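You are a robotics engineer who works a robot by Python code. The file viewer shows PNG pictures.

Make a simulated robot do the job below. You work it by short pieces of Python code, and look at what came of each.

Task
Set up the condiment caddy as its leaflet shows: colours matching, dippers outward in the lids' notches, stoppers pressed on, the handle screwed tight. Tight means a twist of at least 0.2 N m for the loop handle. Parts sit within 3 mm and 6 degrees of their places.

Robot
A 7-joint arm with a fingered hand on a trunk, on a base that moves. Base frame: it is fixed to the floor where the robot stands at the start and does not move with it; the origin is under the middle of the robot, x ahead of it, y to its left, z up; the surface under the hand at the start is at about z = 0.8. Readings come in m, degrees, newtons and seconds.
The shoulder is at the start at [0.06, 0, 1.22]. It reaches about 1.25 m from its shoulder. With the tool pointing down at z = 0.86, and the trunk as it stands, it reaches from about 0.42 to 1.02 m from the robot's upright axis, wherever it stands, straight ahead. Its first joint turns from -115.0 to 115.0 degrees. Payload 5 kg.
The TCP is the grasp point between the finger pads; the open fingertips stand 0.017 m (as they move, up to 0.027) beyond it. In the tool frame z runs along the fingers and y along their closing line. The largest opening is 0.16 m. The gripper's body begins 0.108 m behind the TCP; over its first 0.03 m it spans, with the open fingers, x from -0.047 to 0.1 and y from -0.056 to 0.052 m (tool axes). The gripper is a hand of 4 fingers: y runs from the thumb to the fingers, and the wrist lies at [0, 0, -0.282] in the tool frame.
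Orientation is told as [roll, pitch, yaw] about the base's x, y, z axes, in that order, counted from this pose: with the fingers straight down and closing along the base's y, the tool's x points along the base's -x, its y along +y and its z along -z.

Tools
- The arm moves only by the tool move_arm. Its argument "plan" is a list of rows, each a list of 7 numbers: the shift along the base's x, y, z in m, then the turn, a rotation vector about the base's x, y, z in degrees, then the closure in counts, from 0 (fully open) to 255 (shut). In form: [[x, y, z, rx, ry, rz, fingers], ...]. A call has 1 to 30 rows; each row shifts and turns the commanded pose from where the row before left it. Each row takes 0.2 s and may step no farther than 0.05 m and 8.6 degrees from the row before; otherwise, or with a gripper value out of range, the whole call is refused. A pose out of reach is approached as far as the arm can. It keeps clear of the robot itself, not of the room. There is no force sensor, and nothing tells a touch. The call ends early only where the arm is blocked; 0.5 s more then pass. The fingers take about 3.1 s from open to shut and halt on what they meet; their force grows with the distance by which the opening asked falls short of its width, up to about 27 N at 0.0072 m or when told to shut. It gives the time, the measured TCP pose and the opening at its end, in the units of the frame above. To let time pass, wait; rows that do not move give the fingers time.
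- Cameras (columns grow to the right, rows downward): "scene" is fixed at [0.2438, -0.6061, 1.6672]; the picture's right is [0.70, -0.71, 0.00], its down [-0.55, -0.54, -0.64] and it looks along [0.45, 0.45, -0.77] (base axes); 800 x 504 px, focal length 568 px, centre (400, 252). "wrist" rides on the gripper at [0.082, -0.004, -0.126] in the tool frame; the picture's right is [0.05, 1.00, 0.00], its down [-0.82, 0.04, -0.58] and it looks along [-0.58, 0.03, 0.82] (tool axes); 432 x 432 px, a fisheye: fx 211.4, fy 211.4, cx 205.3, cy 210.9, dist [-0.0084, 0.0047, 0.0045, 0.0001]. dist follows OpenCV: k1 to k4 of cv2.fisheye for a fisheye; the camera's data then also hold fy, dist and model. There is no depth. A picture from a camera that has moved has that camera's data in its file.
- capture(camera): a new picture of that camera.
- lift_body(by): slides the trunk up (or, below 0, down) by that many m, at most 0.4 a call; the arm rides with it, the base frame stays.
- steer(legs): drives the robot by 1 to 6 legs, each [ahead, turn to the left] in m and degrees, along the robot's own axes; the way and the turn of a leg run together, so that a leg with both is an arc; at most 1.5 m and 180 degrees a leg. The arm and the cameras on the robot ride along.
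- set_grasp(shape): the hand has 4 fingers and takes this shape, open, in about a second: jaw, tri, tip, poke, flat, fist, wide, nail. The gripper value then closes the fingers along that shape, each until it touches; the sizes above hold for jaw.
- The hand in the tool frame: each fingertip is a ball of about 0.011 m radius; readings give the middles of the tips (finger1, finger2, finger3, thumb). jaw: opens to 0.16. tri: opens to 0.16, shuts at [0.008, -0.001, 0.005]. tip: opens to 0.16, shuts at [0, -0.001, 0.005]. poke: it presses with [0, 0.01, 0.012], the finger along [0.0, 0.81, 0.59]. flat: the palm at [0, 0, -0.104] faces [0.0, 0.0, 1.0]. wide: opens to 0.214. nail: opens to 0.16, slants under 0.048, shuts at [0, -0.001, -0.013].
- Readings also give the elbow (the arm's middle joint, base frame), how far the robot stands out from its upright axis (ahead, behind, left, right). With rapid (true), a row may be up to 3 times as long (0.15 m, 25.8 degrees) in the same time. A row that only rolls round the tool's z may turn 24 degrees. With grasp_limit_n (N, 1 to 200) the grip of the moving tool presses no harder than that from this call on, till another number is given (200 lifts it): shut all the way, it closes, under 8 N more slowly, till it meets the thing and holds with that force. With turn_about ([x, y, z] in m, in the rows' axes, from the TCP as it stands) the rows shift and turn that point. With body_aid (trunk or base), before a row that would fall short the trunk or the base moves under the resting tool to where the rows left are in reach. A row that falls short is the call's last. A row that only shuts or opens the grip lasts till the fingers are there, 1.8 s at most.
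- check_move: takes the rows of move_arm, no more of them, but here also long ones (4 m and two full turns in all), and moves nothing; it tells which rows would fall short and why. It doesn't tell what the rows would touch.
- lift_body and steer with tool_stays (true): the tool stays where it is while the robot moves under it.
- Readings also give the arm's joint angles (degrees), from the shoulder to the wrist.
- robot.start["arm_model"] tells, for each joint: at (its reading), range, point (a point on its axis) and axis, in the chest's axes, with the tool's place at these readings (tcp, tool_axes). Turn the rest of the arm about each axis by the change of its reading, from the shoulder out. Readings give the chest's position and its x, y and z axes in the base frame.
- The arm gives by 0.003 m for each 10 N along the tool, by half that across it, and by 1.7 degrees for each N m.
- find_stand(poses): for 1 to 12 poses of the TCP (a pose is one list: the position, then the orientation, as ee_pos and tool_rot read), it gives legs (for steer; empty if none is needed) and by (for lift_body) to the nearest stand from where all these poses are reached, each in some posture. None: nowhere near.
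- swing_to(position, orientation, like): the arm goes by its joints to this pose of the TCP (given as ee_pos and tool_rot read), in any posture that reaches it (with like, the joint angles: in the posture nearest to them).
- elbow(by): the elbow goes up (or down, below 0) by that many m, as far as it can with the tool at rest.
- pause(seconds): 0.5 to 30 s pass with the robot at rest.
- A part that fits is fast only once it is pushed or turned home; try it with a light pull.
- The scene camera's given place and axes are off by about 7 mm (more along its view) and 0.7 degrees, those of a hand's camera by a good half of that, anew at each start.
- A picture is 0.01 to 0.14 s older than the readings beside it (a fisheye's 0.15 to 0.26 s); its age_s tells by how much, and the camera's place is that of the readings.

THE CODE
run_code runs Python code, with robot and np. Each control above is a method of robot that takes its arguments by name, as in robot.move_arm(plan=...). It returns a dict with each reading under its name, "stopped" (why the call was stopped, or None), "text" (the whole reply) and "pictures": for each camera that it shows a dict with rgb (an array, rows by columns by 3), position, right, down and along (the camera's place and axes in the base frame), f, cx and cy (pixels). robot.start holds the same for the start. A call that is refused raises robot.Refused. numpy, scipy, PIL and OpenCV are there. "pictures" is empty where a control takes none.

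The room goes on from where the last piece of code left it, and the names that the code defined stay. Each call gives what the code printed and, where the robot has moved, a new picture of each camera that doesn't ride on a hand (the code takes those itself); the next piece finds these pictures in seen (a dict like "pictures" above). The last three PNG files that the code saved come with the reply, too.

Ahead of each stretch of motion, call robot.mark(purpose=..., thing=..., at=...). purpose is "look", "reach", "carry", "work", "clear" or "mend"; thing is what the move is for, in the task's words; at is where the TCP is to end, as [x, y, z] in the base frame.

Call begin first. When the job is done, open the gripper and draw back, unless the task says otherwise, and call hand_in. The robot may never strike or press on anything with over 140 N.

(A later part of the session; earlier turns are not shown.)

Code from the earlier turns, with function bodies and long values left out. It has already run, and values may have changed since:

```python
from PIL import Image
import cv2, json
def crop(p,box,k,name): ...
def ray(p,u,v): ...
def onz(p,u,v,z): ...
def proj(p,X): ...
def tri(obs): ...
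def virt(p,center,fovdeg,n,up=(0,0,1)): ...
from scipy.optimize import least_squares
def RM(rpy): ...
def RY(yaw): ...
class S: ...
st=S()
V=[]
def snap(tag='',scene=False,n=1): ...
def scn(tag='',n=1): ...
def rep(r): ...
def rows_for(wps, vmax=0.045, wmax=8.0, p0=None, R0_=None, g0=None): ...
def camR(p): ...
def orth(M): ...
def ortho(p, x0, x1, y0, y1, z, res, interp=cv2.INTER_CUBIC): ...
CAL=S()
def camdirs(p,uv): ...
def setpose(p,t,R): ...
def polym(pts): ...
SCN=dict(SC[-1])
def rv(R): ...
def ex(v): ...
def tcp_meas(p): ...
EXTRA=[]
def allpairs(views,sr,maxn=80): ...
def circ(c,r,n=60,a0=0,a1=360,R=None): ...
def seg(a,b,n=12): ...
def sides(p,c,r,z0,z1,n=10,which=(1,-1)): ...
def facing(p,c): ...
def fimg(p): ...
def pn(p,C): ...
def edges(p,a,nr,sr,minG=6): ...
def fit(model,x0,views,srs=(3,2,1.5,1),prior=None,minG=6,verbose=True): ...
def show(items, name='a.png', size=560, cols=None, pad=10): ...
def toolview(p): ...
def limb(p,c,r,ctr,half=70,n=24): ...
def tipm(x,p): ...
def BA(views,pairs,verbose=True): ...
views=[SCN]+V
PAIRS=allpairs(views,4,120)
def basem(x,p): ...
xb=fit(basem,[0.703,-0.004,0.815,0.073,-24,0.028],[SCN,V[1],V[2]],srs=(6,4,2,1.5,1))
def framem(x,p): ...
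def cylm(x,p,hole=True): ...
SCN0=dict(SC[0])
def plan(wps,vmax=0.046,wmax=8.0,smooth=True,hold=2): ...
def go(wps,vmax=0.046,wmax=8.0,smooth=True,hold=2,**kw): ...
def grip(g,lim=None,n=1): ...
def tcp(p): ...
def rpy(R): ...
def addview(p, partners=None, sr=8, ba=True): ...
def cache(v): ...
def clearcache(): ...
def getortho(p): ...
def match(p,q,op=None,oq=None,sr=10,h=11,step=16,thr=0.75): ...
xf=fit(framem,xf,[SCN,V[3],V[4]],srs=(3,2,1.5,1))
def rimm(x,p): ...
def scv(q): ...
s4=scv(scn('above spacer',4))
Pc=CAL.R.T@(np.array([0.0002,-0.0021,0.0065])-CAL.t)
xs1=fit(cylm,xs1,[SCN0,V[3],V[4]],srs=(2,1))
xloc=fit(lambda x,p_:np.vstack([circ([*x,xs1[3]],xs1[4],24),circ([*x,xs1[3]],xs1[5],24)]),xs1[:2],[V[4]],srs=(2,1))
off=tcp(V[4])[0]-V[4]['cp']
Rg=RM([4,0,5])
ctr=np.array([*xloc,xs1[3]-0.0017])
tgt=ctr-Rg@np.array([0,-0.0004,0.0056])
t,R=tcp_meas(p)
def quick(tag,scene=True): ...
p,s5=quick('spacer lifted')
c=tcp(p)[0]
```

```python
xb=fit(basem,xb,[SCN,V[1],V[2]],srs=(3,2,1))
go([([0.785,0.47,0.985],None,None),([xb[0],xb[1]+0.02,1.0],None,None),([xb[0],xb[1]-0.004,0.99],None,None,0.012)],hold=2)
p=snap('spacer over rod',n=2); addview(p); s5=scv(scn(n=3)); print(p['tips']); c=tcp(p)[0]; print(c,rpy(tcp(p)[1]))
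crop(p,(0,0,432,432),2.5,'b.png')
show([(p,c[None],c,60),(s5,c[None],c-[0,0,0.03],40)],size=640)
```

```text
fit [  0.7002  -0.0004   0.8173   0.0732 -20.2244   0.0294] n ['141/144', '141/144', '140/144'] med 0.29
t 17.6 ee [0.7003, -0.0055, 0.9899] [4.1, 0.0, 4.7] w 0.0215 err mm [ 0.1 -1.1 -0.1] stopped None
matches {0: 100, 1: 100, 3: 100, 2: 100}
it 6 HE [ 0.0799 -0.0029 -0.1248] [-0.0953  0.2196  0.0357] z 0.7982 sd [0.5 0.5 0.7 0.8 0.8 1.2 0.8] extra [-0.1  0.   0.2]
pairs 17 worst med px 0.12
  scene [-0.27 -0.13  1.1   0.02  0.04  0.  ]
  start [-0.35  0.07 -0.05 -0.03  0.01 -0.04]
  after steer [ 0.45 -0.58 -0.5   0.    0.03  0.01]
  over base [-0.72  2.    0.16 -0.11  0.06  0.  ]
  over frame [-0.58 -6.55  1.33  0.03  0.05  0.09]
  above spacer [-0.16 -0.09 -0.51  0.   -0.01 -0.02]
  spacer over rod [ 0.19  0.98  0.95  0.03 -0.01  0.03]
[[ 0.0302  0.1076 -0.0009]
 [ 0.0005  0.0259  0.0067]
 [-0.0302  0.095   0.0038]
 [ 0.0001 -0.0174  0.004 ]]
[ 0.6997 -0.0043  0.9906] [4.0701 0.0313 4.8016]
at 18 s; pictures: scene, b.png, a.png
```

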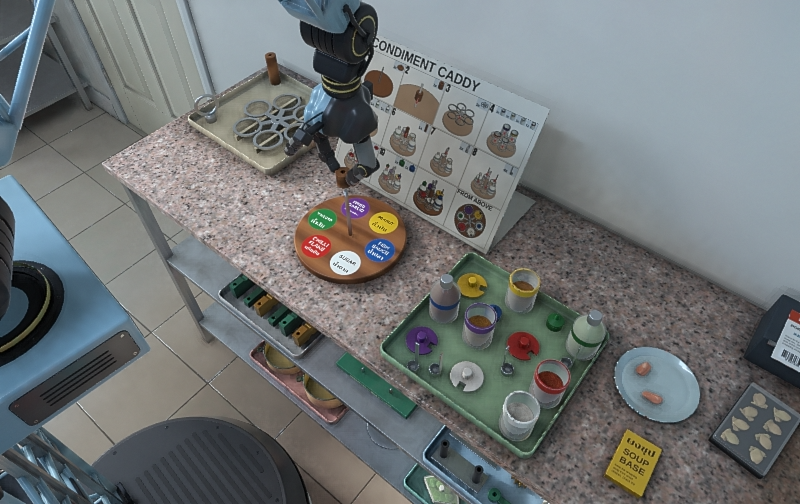

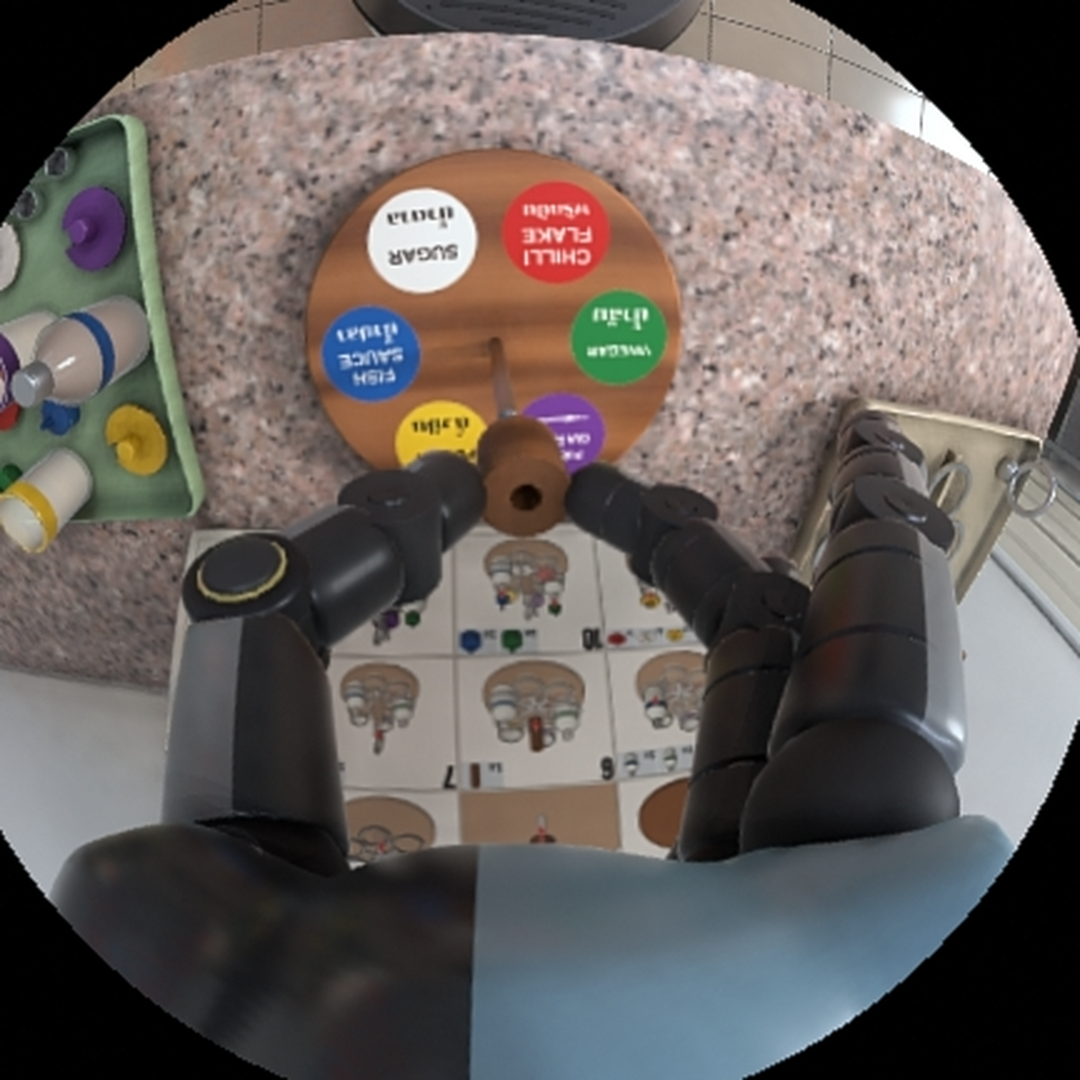

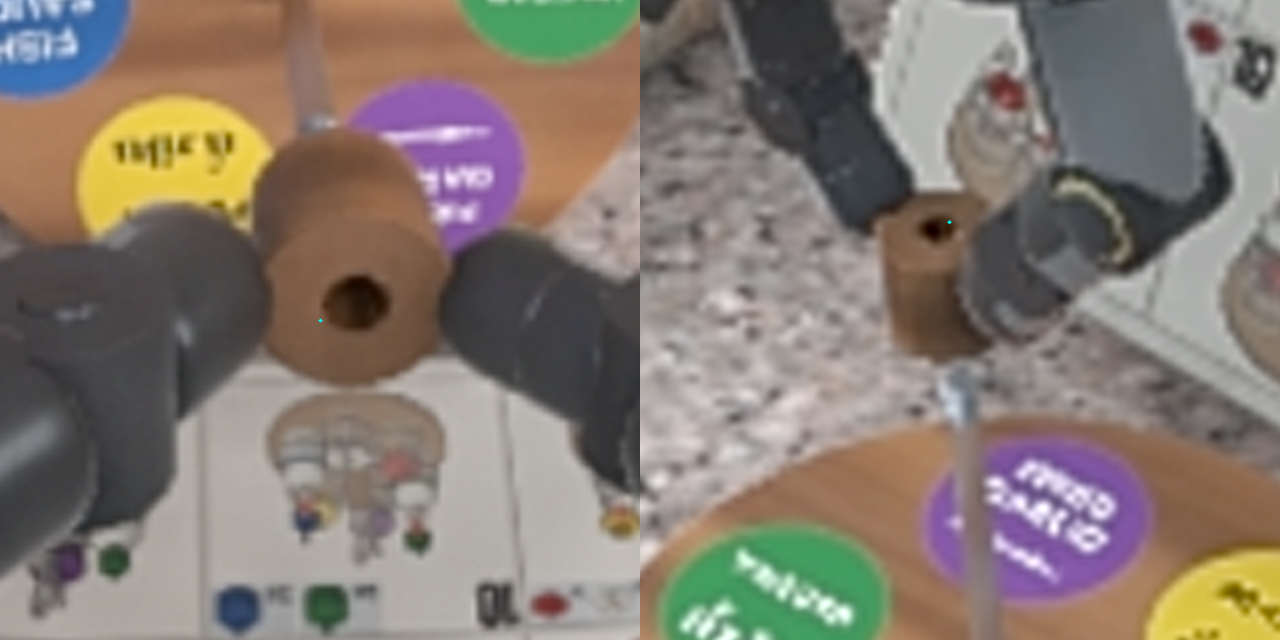

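```python
def tsides(p,a,b,r,n=6,which=(1,-1)):
    a=np.asarray(a,float);b=np.asarray(b,float); ax=(b-a)/np.linalg.norm(b-a); d=a-p['position']; d=d-(d@ax)*ax; D=np.linalg.norm(d); u=d/D; v=np.cross(ax,u); s=min(r/D,0.99)
    return np.vstack([seg(a+r*(-s*u+k*np.sqrt(1-s*s)*v),b+r*(-s*u+k*np.sqrt(1-s*s)*v),n) for k in which])
def tilt(a,b): return ex(np.radians([a,b,0]))
def spm(x,q,H=0.0275):
    R=tilt(x[3],x[4]); top=x[:3]; bot=top-R[:,2]*H; f=facing(q,top); r=x[5]
    if q.get('model'):
        return np.vstack([circ(top,r,16,f+125,f+235,R),circ(top,r,8,f-50,f+50,R),circ(top,x[6],16,R=R),circ(bot,r,20,f-80,f+80,R),tsides(q,bot+R[:,2]*0.002,bot+R[:,2]*0.012,r)])
    return np.vstack([circ(top,x[6],12,R=R),circ(top,r,6,f+150,f+200,R),circ(bot,r,12,f-80,f+10,R),tsides(q,bot+R[:,2]*0.002,top-R[:,2]*0.004,r,10,(1,))])
xb=fit(basem,xb,[SCN,V[1],V[2]],srs=(2,1))
def rodm(x,q): return sides(q,x[:2],x[2],0.825,0.915,25)
xr=fit(rodm,[xb[0],xb[1],0.0038],[s5,V[1],V[2],p],srs=(2,1.5,1))
x=fit(spm,[c[0],c[1]+0.005,c[2]-0.003,0,0,0.0135,0.004],[p,s5],srs=(3,2,1.5,1),prior=[1,1,1,10,10,0.0005,0.001])
print('bottom',x[:3]-tilt(x[3],x[4])[:,2]*0.0275)
show([(p,spm(x,p)),(s5,spm(x,s5)),(p,rodm(xr,p)),(s5,rodm(xr,s5))],size=560)
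show([(q,circ([*xr[:2],0.94],0.004,8),[*xr[:2],0.935],12) for q in (V[1],V[2],SCN,V[3])],name='b.png',size=400,cols=3)
```

```text
fit [  0.7002  -0.0007   0.8169   0.0733 -20.2218   0.0294] n ['140/144', '138/144', '137/144'] med 0.27
fit [ 0.6999 -0.0009  0.0039] n ['48/50', '50/50', '39/50', '47/50'] med 0.23
fit [ 0.7012  0.0012  0.9839 -0.7013  1.7102  0.0139  0.0044] n ['68/72', '40/40'] med 0.22
bottom [0.7003 0.0009 0.9564]
at 18 s; pictures: a.png, b.png
```

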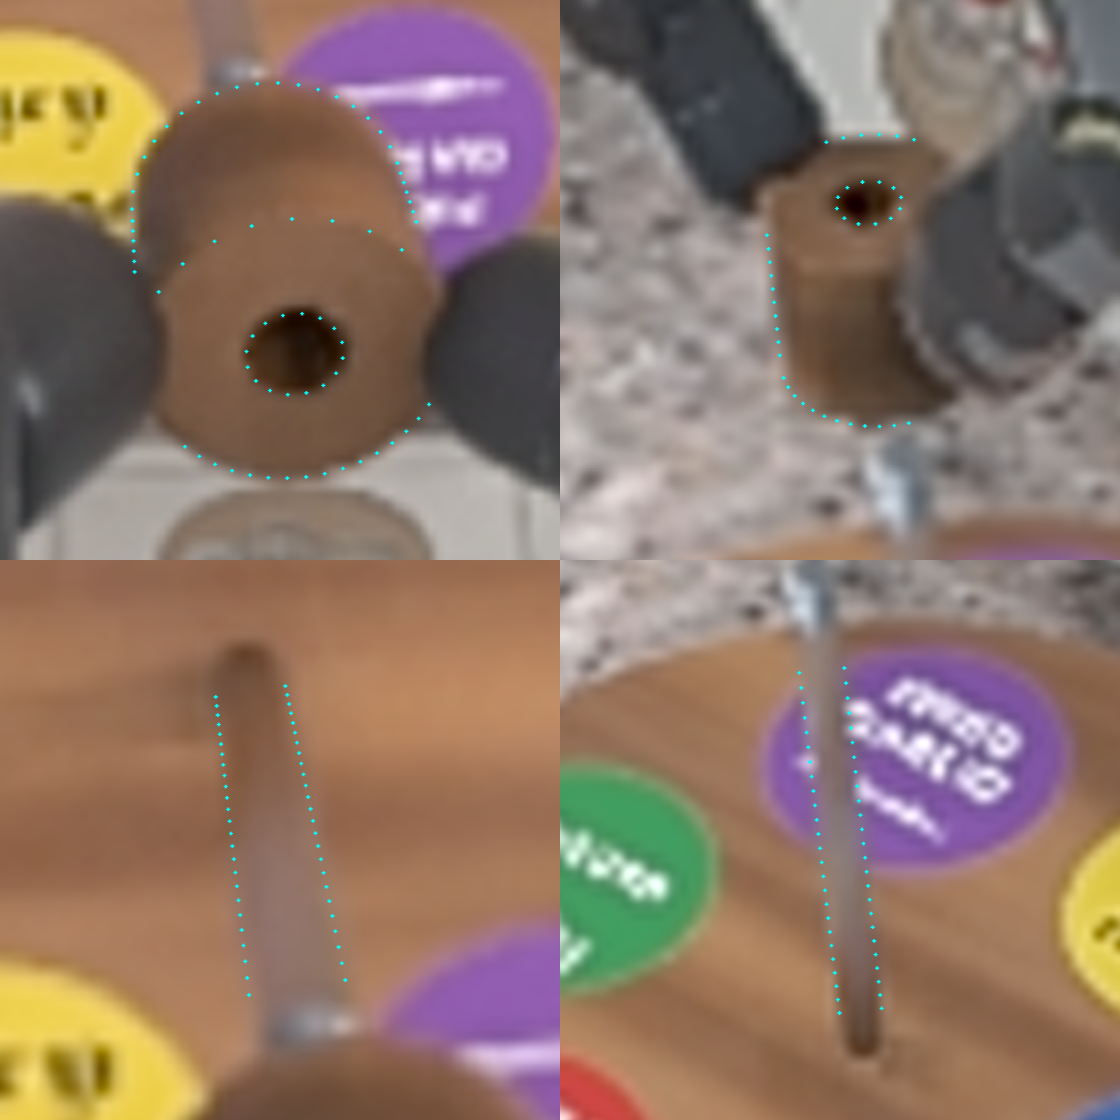

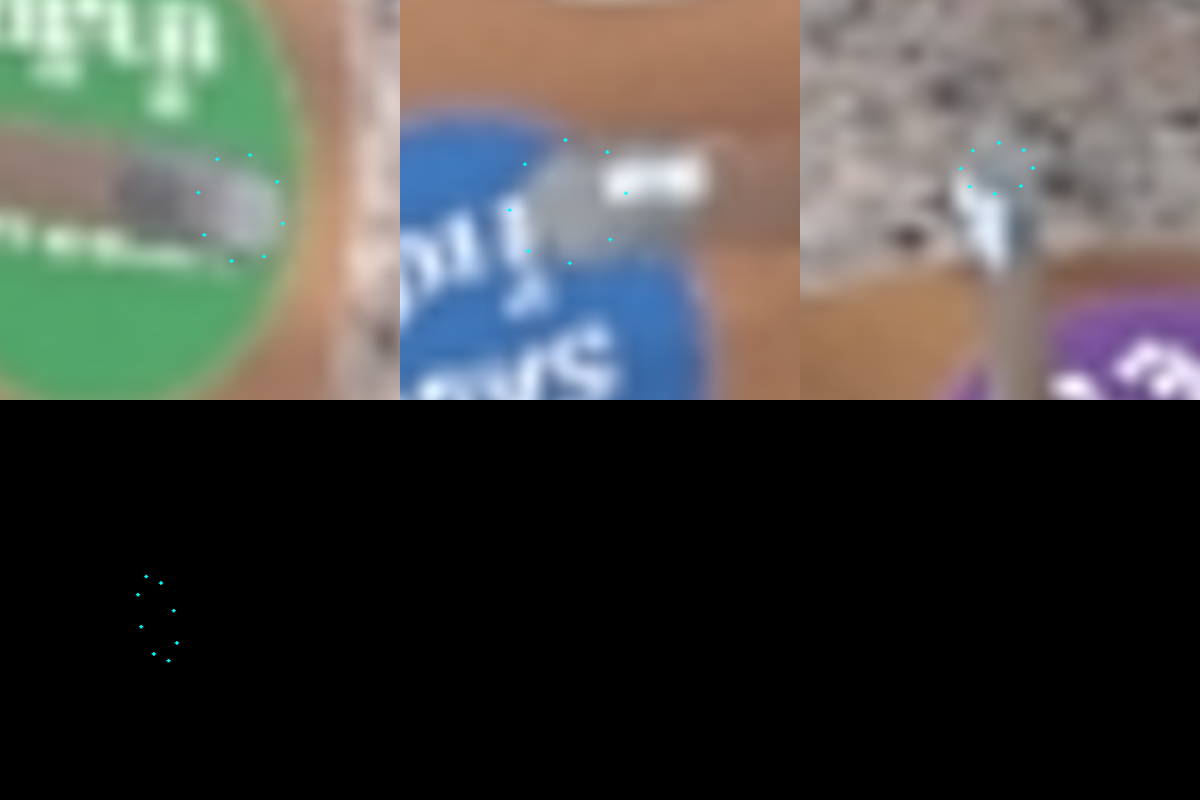

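```python
q0=[v for v in V if v['tag']=='at spacer'][0]
def spw(x,q,z): return spm([x[0],x[1],z,x[2],x[3],x[4],x[5]],q)
xa=fit(lambda x,q:spw(x,q,xs1[3]),[xs1[0],xs1[1],0,0,0.0138,0.0044],[q0],srs=(2,1.5,1))
xc=fit(lambda x_,q:spw(x_,q,x[2]),[x[0],x[1],0,0,0.0138,0.0044],[p],srs=(2,1.5,1))
def tipm2(x,q):
    f=facing(q,x[:2]); return np.vstack([circ(x[:3],x[3],14,f+100,f+260),sides(q,x[:2],x[3],x[2]-0.011,x[2]-0.001,8)])
xtip=fit(tipm2,[0.70,-0.0008,0.94,0.004],[V[1],V[2],SCN0,s5],srs=(1.5,1,1))
```

```text
fit [ 0.7996  0.5525 -0.4383 -0.2475  0.0139  0.0043] n ['72/72'] med 0.22
fit [ 0.7011  0.0012 -0.6072  1.7124  0.014   0.0045] n ['67/72'] med 0.2
fit [ 0.7005 -0.0017  0.9415  0.0033] n ['29/30', '30/30', '26/30', '28/30'] med 0.28
at 18 s; pictures: none, as the robot has not moved
```

```python
ROD=np.array([0.7002,-0.0009])
def move_pt(p,pt,new,dR=np.eye(3)):
    # command pose that takes a point riding with the tool from pt to new, turning by dR
    t,R=tcp(p); return st.p+(np.asarray(new)+dR@(t-pt)-t), dR@st.R
def loc(p,partners=None,sr=5,verbose=True):
    # locate a wrist view on the granite against the calibration views
    t,R=tcp_meas(p); setpose(p,t+R@CAL.t,R@CAL.R); op=getortho(p)
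    idx=[i for _,i in sorted([(-(op[1]&cache(v)[1]).sum(),i) for i,v in enumerate(views)])[:3]]
    Xs=[];us=[]
    for i in idx:
        m=match(views[i],p,cache(views[i]),op,sr=sr,step=8 if op[1].sum()<20000 else 14)
        if m is None: continue
        D=camdirs(views[i],m[0])@camR(views[i]).T; Xs.append(views[i]['position']+D*((CAL.z-views[i]['position'][2])/D[:,2])[:,None]); us.append(m[1])
    if not Xs: print('no granite'); return p
    X=np.vstack(Xs);u=np.vstack(us); q=dict(p)
    def res(x):
        Rr=ex(x[3:])@R; setpose(q,t+x[:3]+Rr@CAL.t,Rr@CAL.R); e=(proj(q,X)-u)/0.3; r2=(e**2).sum(1,keepdims=True)+1e-9
        return np.r_[(e*np.sqrt(np.log1p(r2)/r2)).ravel(),x[:3]/0.001,x[3:]/np.radians(0.1)]
    o=least_squares(res,np.zeros(6),x_scale=1e-3); res(o.x); setpose(p,q['position'],camR(q))
    if verbose: print('loc n',len(X),'med',(np.median(np.abs(proj(p,X)-u))).round(2),'vs reading mm',(o.x[:3]*1e3).round(1),np.degrees(o.x[3:]).round(2),'tcp',tcp(p)[0],'vs cmd',((tcp(p)[0]-p['cp'])*1e3).round(1),np.degrees(rv(tcp(p)[1]@p['cR'].T)).round(2))
    return p
def look(tag,n=1):
    p=loc(snap(tag,n=n)); return p,scv(scn(tag,n=2))
bot=x[:3]-tilt(x[3],x[4])[:,2]*0.0275
P,R=move_pt(p,bot,[*ROD,0.9445],tilt(0.5,-1.8))
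go([(P,R,None,0.007)],hold=1)
p,s5=look('spacer at tip')
x=fit(spm,[*ROD,0.972,0,0,0.0139,0.0044],[p,s5],srs=(3,2,1.5,1),prior=[1,1,1,10,10,0.0005,0.001])
bot=x[:3]-tilt(x[3],x[4])[:,2]*0.0275; print('bottom',bot)
xr=fit(lambda x,q:sides(q,x[:2],x[2],0.825,0.905,25),xr,[s5,p],srs=(2,1.5,1))
show([(p,spm(x,p)),(s5,spm(x,s5))],size=560)
```

```text
t 18.8 ee [0.6978, -0.0072, 0.979] [4.3, -1.8, 4.7] w 0.0215 err mm [-1.2 -0.7  1. ] stopped None
loc n 1707 med 0.02 vs reading mm [-0.  -0.1  0.4] [ 0.03  0.07 -0.  ] tcp [ 0.6978 -0.0068  0.9786] vs cmd [-1.2 -0.4  0.6] [-0.11  0.16 -0.26]
fit [ 0.6994 -0.0011  0.9712 -0.5699 -1.6056  0.0142  0.0045] n ['67/72', '38/40'] med 0.17
bottom [ 0.7002 -0.0013  0.9437]
fit [ 0.6999 -0.001   0.0038] n ['48/50', '45/50'] med 0.15
at 19 s; pictures: scene, a.png
```

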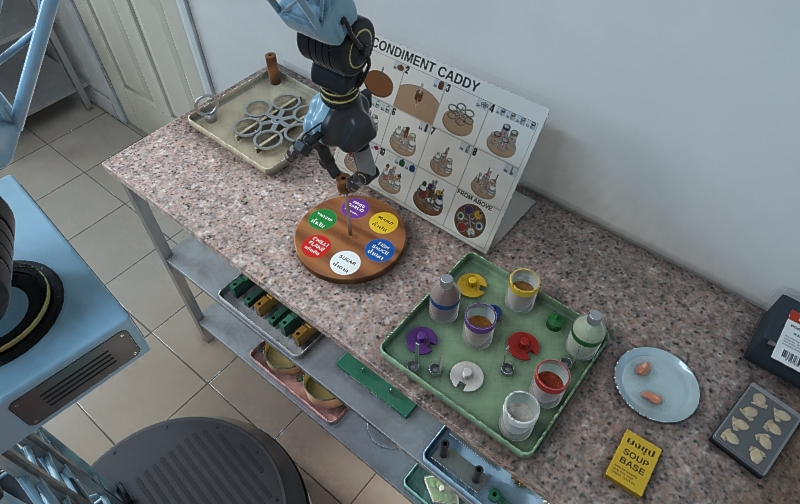

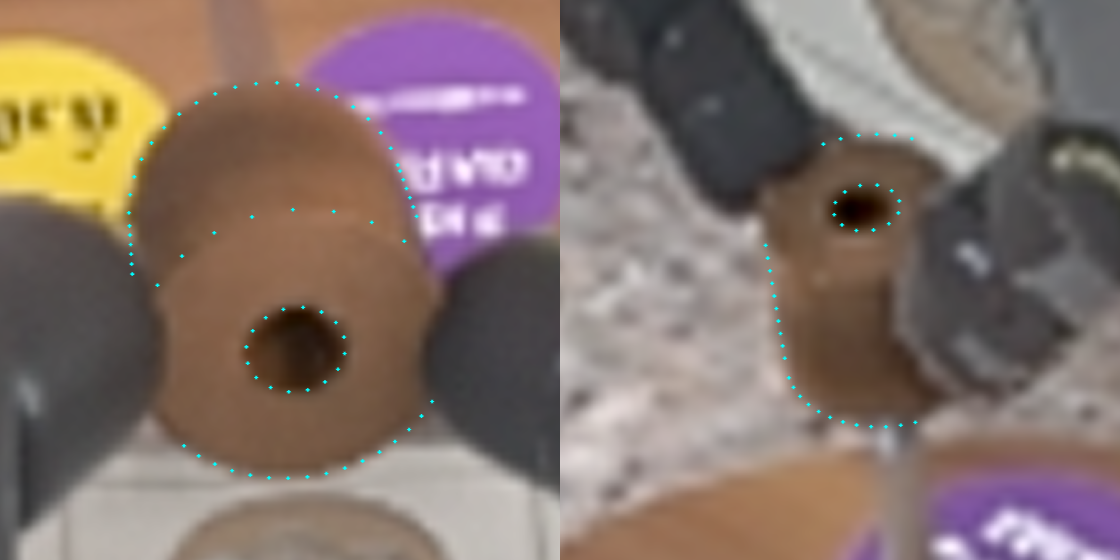

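```python
robot.mark(purpose='carry',thing='short spacer of the caddy',at=[0.70,-0.006,0.852])
p0=p
go([(st.p+[0,0.0003,-0.002],None,None,0.002),(st.p+[0,0.0003,-0.010],None,None,0.003)],hold=1)
p,s5=look('spacer on tip')
Image.fromarray(np.hstack([cv2.resize(q['rgb'][150:240,165:255],None,fx=7,fy=7,interpolation=cv2.INTER_CUBIC) for q in (p0,p)])).save('a.png')
```

```text
t 20.4 ee [0.6979, -0.0079, 0.9682] [4.2, -1.8, 4.7] w 0.0215 err mm [-1.1 -1.7  0.2] stopped None
loc n 1619 med 0.03 vs reading mm [0.4 0.7 0.1] [0.02 0.1  0.06] tcp [ 0.6979 -0.0066  0.9679] vs cmd [-1.1 -0.4 -0. ] [-0.12  0.12 -0.21]
at 20 s; pictures: scene, a.png
```

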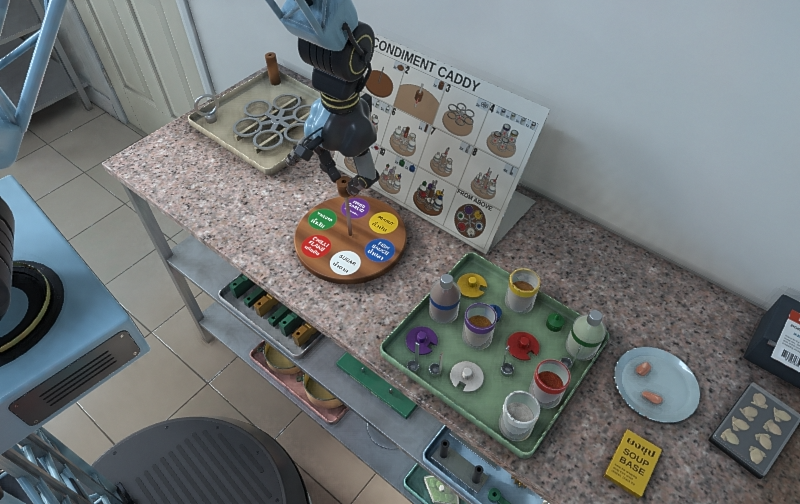

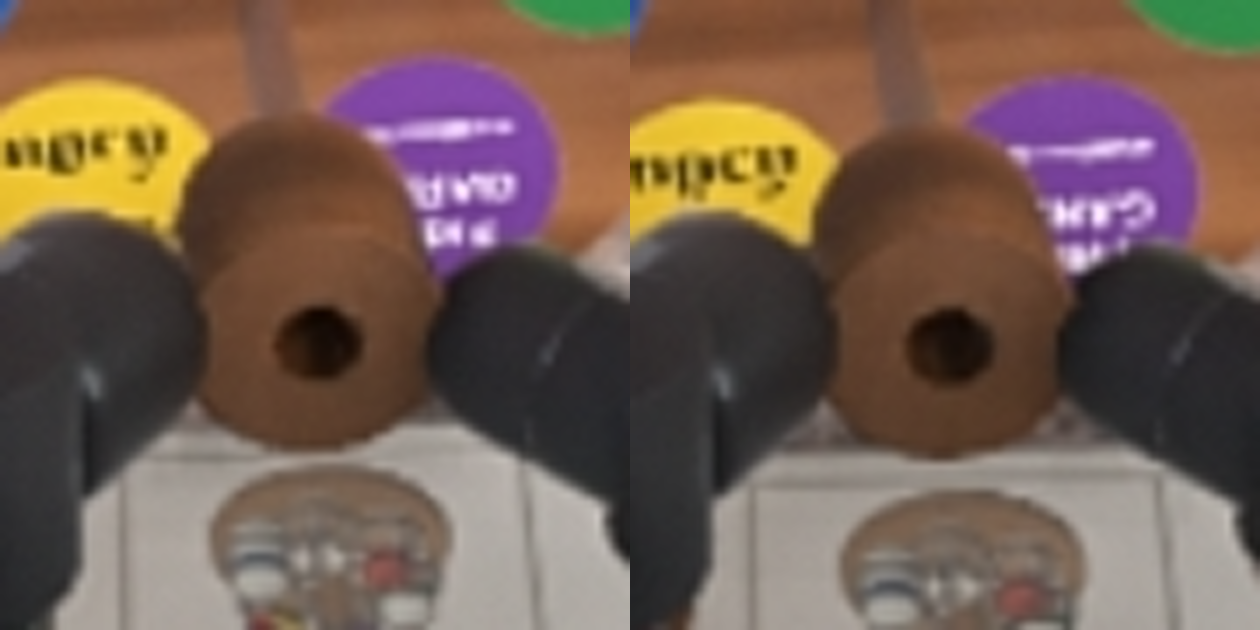

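```python
go([(st.p+[0.0006,0,-0.008],None,None,0.004),(st.p+[0.0008,0,-0.028],None,None,0.007)],hold=1)
p,s5=look('spacer on rod')
Image.fromarray(np.hstack([cv2.resize(q['rgb'][150:240,165:255],None,fx=7,fy=7,interpolation=cv2.INTER_CUBIC) for q in (p0,p)])).save('a.png')
```

```text
t 22.3 ee [0.7003, -0.0061, 0.9416] [4.3, -1.8, 4.7] w 0.021 err mm [0.5 0.1 1.6] stopped None
loc n 1360 med 0.03 vs reading mm [-0.2 -0.2 -0.2] [0.03 0.11 0.09] tcp [ 0.7    -0.0068  0.9403] vs cmd [ 0.2 -0.7  0.3] [-0.06  0.16 -0.21]
at 22 s; pictures: scene, a.png
```

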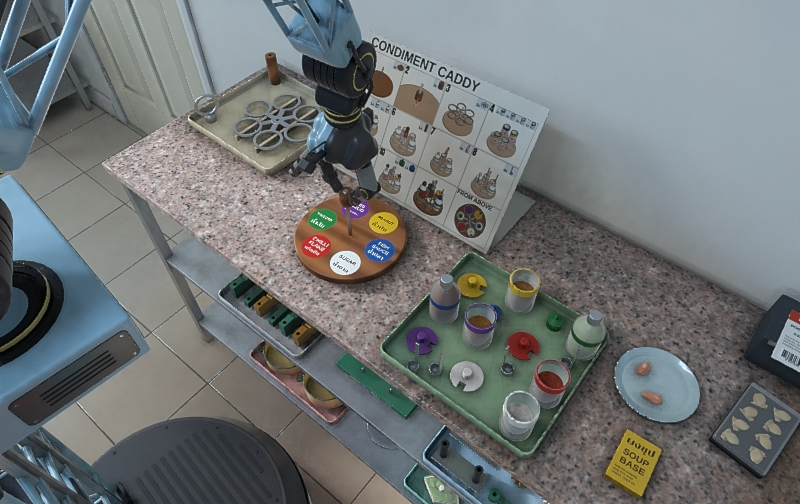

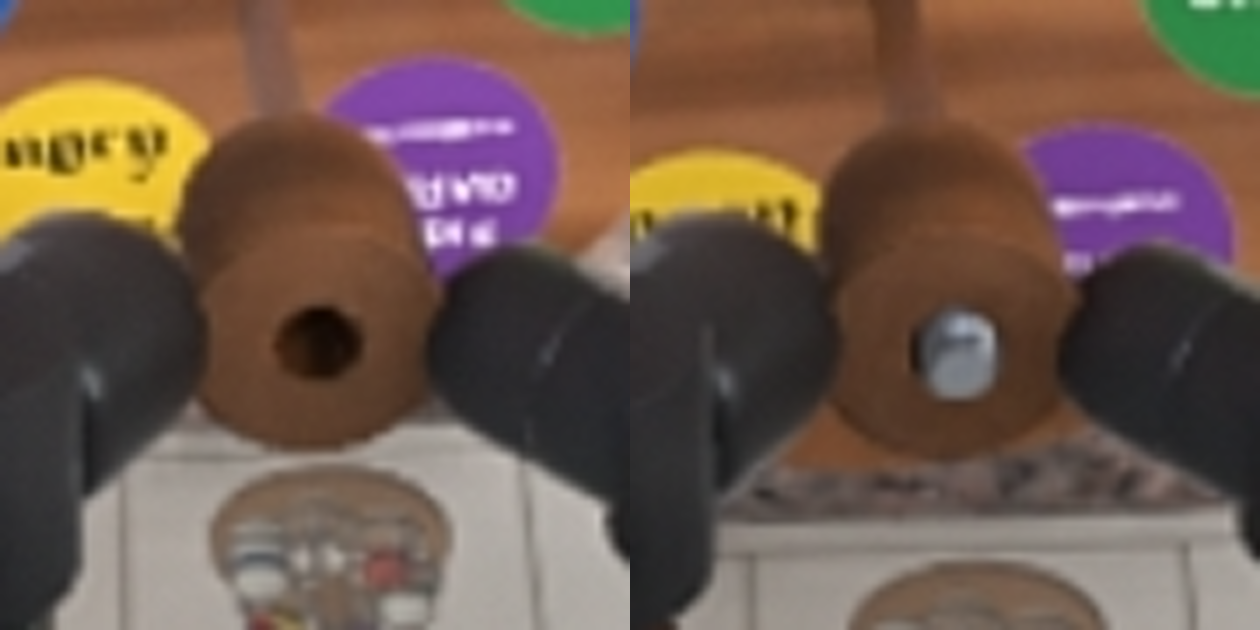

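```python
go([(st.p+[0,0.0004,-0.075],None,None,0.02),(st.p+[0,0.0004,-0.0875],None,None,0.006)],hold=1)
p,s5=look('spacer down')
robot.mark(purpose='clear',thing='short spacer of the caddy',at=[0.71,0.02,0.985])
grip(180)
go([(st.p+[0,0.002,0.115],None,None,0.04),([0.725,0.06,0.985],RY(5),None)],hold=1)
p2,s6=look('after spacer'); print(p2['tips'])
show([(p,circ([*ROD,0.844],0.0135,12),[*ROD,0.85],70),(p2,basem(xb,p2)),(s6,circ([*ROD,0.844],0.0135,12),[*ROD,0.85],40)],size=560,cols=3)
```

```text
t 24.4 ee [0.6999, -0.006, 0.8507] [4.2, -1.7, 4.7] w 0.021 err mm [ 0.1 -0.2 -1.8] stopped None
loc n 529 med 0.03 vs reading mm [-0.4 -0.   0.7] [0.06 0.05 0.05] tcp [ 0.6996 -0.0066  0.8523] vs cmd [-0.2 -0.9 -0.2] [-0.09  0.15 -0.25]
t 26.1 ee [0.6999, -0.006, 0.8509] [4.2, -1.8, 4.7] w 0.048 err mm [ 0.1 -0.2 -1.6] stopped None
[[0.0304, 0.1253, -0.0146], [-0.0001, 0.0352, 0.0054], [-0.03, 0.1239, -0.0141], [0.0004, -0.0373, 0.0053]]
t 28.0 ee [0.7253, 0.0589, 0.9848] [0.1, -0.1, 4.8] w 0.0471 err mm [ 0.3 -1.1 -0.2] stopped None
loc n 1544 med 0.03 vs reading mm [-0.3 -2.4 -1.4] [0.1  0.03 0.  ] tcp [0.7244 0.0566 0.9831] vs cmd [-0.6 -3.4 -1.9] [ 0.15 -0.06 -0.21]
[[ 0.0301  0.1234 -0.0137]
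 [ 0.0002  0.0341  0.0055]
 [-0.0298  0.1245 -0.0147]
 [ 0.0002 -0.0377  0.0044]]
at 28 s; pictures: scene, a.png
```

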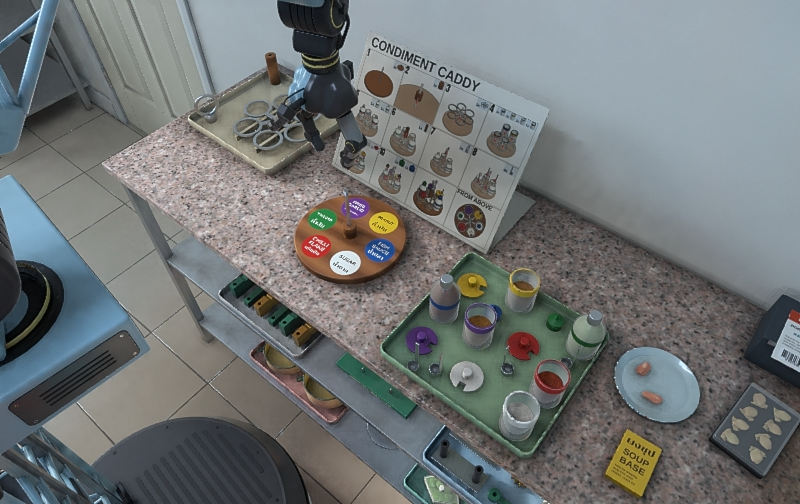

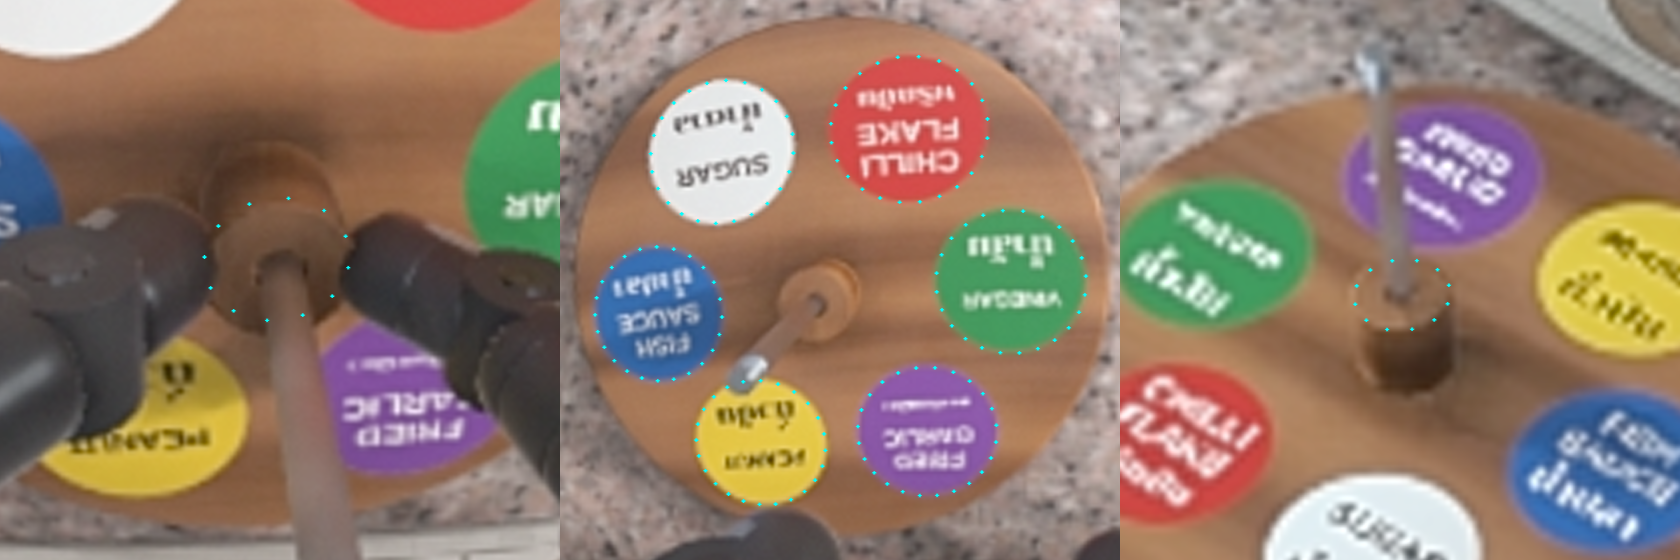

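```python
def G(w): return 255*(1-w/0.16)
scv(SCN0); xf=fit(framem,xf,[SCN,V[3],V[4]],srs=(1.5,1))
robot.mark(purpose='reach',thing='ring frame of the caddy',at=[xf[0],xf[1],0.825])
go([([xf[0],xf[1],0.875],RM([1,0,xf[4]+30]),G(0.108))],hold=2)
p,s5=look('above frame',2); print(p['tips'])
def ringw(x,q,th=None,idx=range(6),n=14):
    # x: cx,cy,ztop,pitch radius,angle,ri,ro,thickness,tiltx,tilty ; silhouettes of a flat ring with thickness
    R=tilt(x[8],x[9]) if len(x)>8 else np.eye(3); L=[]
    for k in idx:
        a=np.radians(x[4]+60*k); c=np.array(x[:3])+R@[x[3]*np.cos(a),x[3]*np.sin(a),0]; cb=c-R[:,2]*x[7]; f=facing(q,c)
        L+=[circ(c,x[5],n,f-80,f+80,R),circ(cb,x[5],n,f+100,f+260,R),circ(c,x[6],n,f+100,f+260,R),circ(cb,x[6],n,f-80,f+80,R)]
    return np.vstack(L)
xw=fit(ringw,[*xf[:2],xf[2]+0.001,xf[3],xf[4],0.029,0.034,0.003],[s4,V[3],V[4],p],srs=(2,1.5,1,1))
show([(p,ringw(xw,p)),(s4,ringw(xw,s4))],size=760)
crop(V[4],(0,70,160,240),7,'b.png')
```

```text
fit [  0.8209   0.3965   0.8202   0.073  -25.3326   0.0282   0.0346] n ['261/288', '265/288', '211/288'] med 0.15
t 30.8 ee [0.8211, 0.3967, 0.8739] [0.7, 0.2, 4.7] w 0.1063 err mm [ 0.2  0.2 -1.1] stopped None
loc n 424 med 0.04 vs reading mm [-0.5  0.4 -0.9] [-0.06 -0.05  0.1 ] tcp [0.8203 0.3972 0.8735] vs cmd [-0.6  0.7 -1.5] [-0.37  0.08  0.16]
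[[ 0.0301  0.1234 -0.0137]
 [-0.0004  0.0641  0.0064]
 [-0.0298  0.1245 -0.0147]
 [ 0.0001 -0.066   0.0051]]
fit [  0.8206   0.3966   0.8205   0.0729 -25.309    0.0282   0.0345   0.0001] n ['297/336', '312/336', '247/336', '304/336'] med 0.13
at 31 s; pictures: scene, a.png, b.png
```

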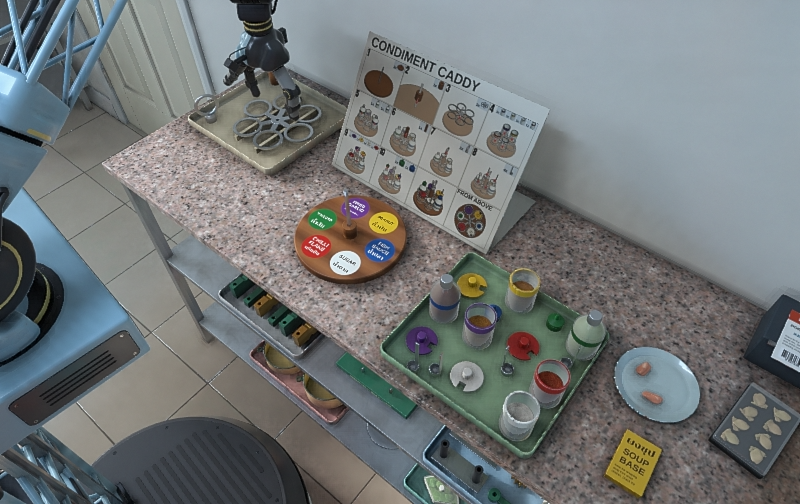

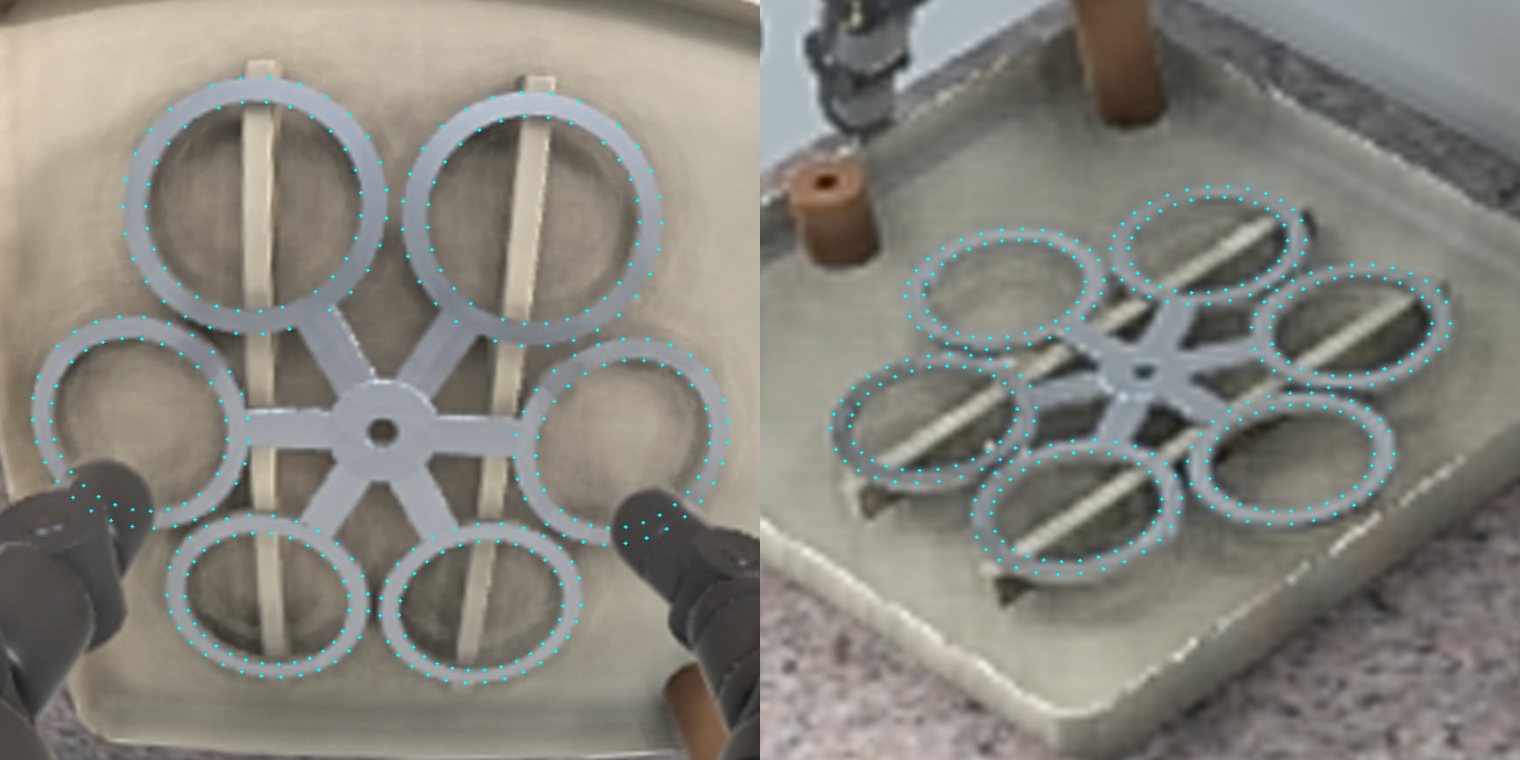

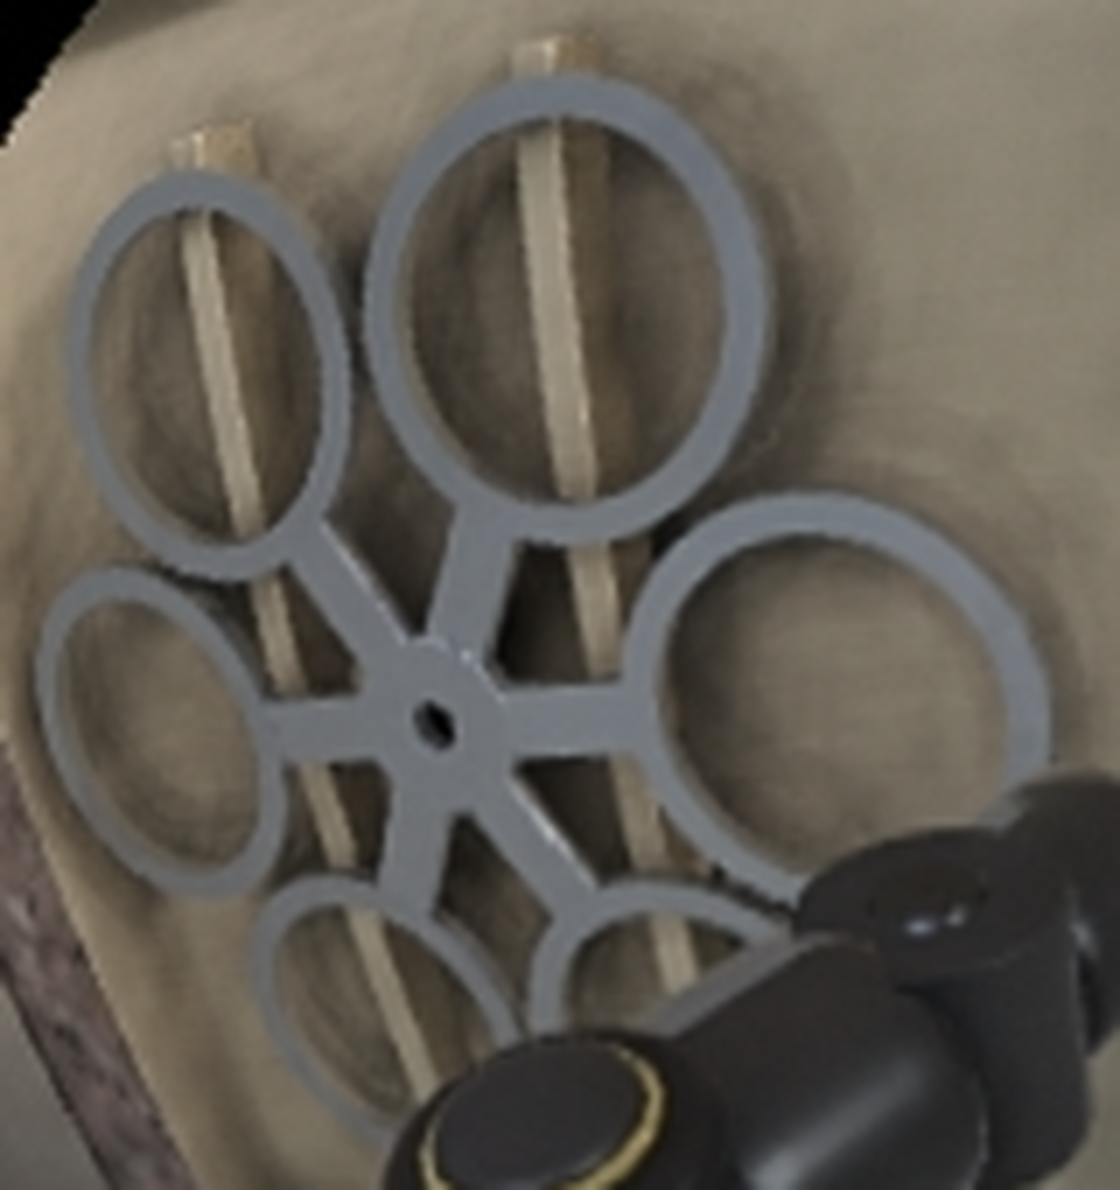

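```python
t,R=tcp(p); tgt=np.array([xw[0],xw[1],0.8185])-R@np.array([0,0,0.0057])
P=st.p+tgt-t+[-0.0002,0,-0.001]; print(P)
go([(P+[0,0,0.012],None,None,0.03),(P,None,None,0.008)],hold=1)
p,s5=look('in rings')
grip(255,12)
p2,s6=look('frame gripped')
show([(p,ringw(xw,p,n=5)),(p2,ringw(xw,p2,n=5))],size=700)
```

```text
[0.821  0.3958 0.8247]
t 32.4 ee [0.8195, 0.3949, 0.8248] [0.9, 0.0, 4.7] w 0.1063 err mm [-1.5 -0.9  0.1] stopped None
loc n 81 med 0.1 vs reading mm [ 0.2  1.1 -0.1] [ 0.01 -0.01  0.03] tcp [0.8201 0.3959 0.8236] vs cmd [-0.9  0.1 -1.1] [-0.1  -0.05  0.13]
t 34.1 ee [0.8193, 0.395, 0.825] [0.9, 0.0, 4.7] w 0.0861 err mm [-1.7 -0.8  0.3] stopped None
[[0.0301, 0.1225, -0.0118], [-0.0001, 0.0529, 0.0057], [-0.0305, 0.1235, -0.0138], [0.0001, -0.0562, 0.0044]]
loc n 85 med 0.09 vs reading mm [ 0.4  0.6 -0.9] [ 0.03 -0.03  0.01] tcp [0.82   0.3954 0.823 ] vs cmd [-1.  -0.4 -1.7] [-0.07 -0.06  0.12]
at 34 s; pictures: scene, a.png
```

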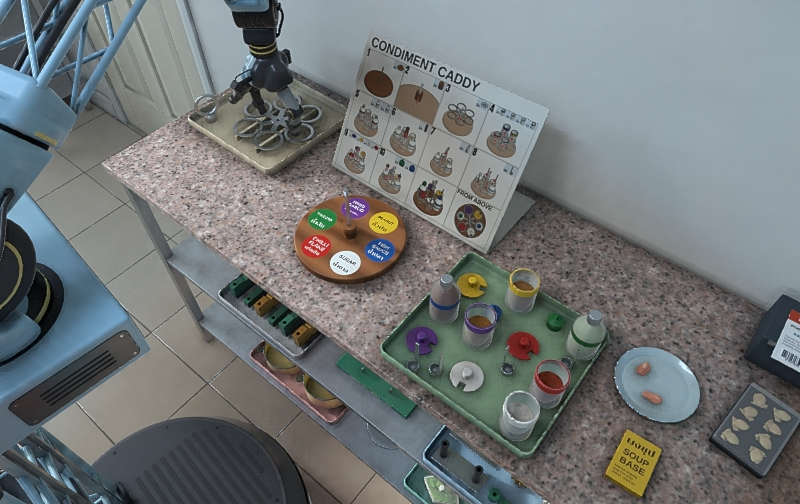

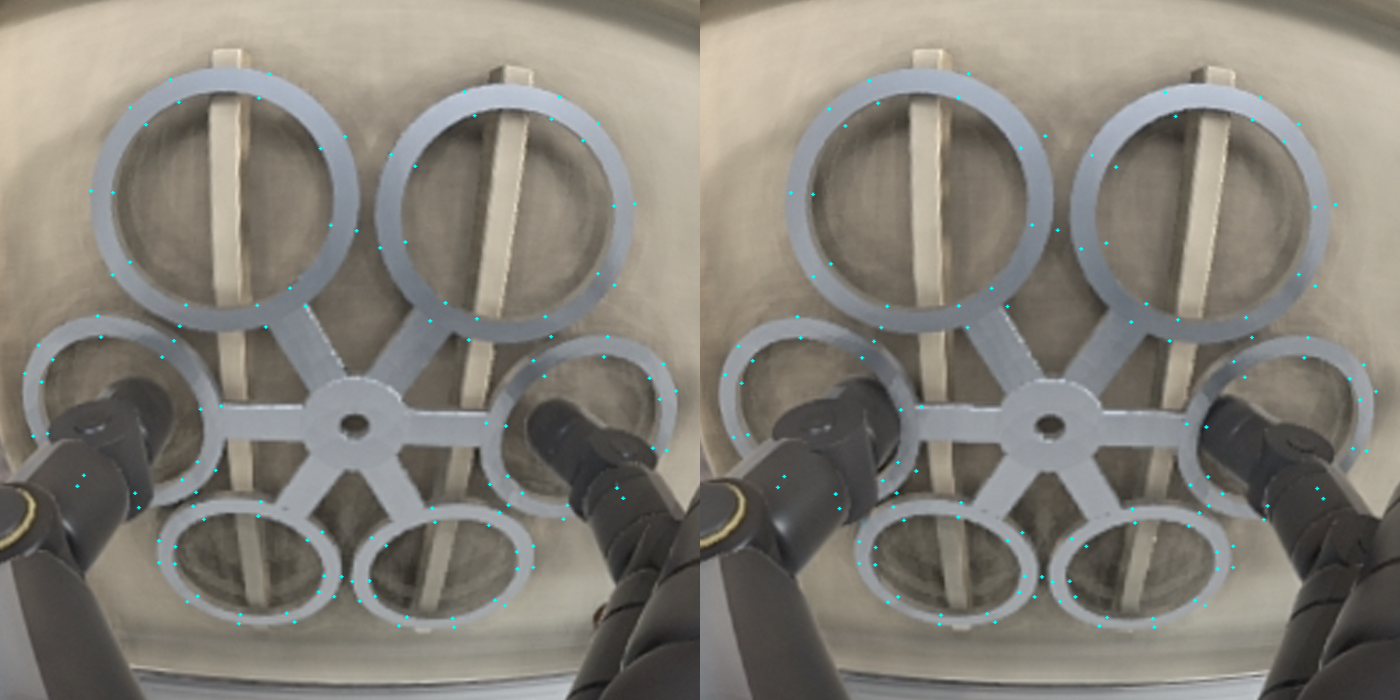

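```python
robot.mark(purpose='carry',thing='ring frame of the caddy',at=[0.70,0.0,0.852])
pg=p2
go([(st.p+[0,0,0.012],None,None,0.008),(st.p+[-0.01,-0.015,0.05],None,None,0.02)],hold=1)
p,s5=look('frame lifted')
def heldframe(x,q,n=12):
    return ringw([x[0],x[1],x[2],0.073,x[3],0.0284,0.0344,0.0,x[4],x[5]],q,n=n)
def carry_guess(p_old,p_new,X):
    t0,R0_=tcp(p_old); t1,R1=tcp(p_new); return t1+R1@R0_.T@(np.asarray(X)-t0)
xg=fit(heldframe,[xw[0],xw[1]-0.001,xw[2],xw[4],0,0],[pg],srs=(3,2,1))
xh=fit(heldframe,[*carry_guess(pg,p,xg[:3]),*xg[3:]],[p],srs=(4,2,1)); print(carry_guess(pg,p,xg[:3]))
show([(p,heldframe(xh,p,5)),(s5,heldframe(xh,s5,5))],size=700)
```

```text
t 35.8 ee [0.8123, 0.3806, 0.8754] [1.0, -0.1, 4.7] w 0.0818 err mm [ 1.3 -0.2  0.7] stopped None
loc n 77 med 0.07 vs reading mm [ 0.   1.2 -3.8] [ 0.07 -0.09  0.  ] tcp [0.8114 0.3819 0.8713] vs cmd [ 0.5  1.1 -3.4] [ 0.04 -0.23  0.06]
fit [  0.8205   0.395    0.8204 -25.1578  -0.1083   0.0707] n ['247/288'] med 0.13
fit [  0.812    0.3802   0.8687 -25.3484  -0.4526   0.2499] n ['238/288'] med 0.13
[0.812  0.3814 0.8687]
at 36 s; pictures: scene, a.png
```

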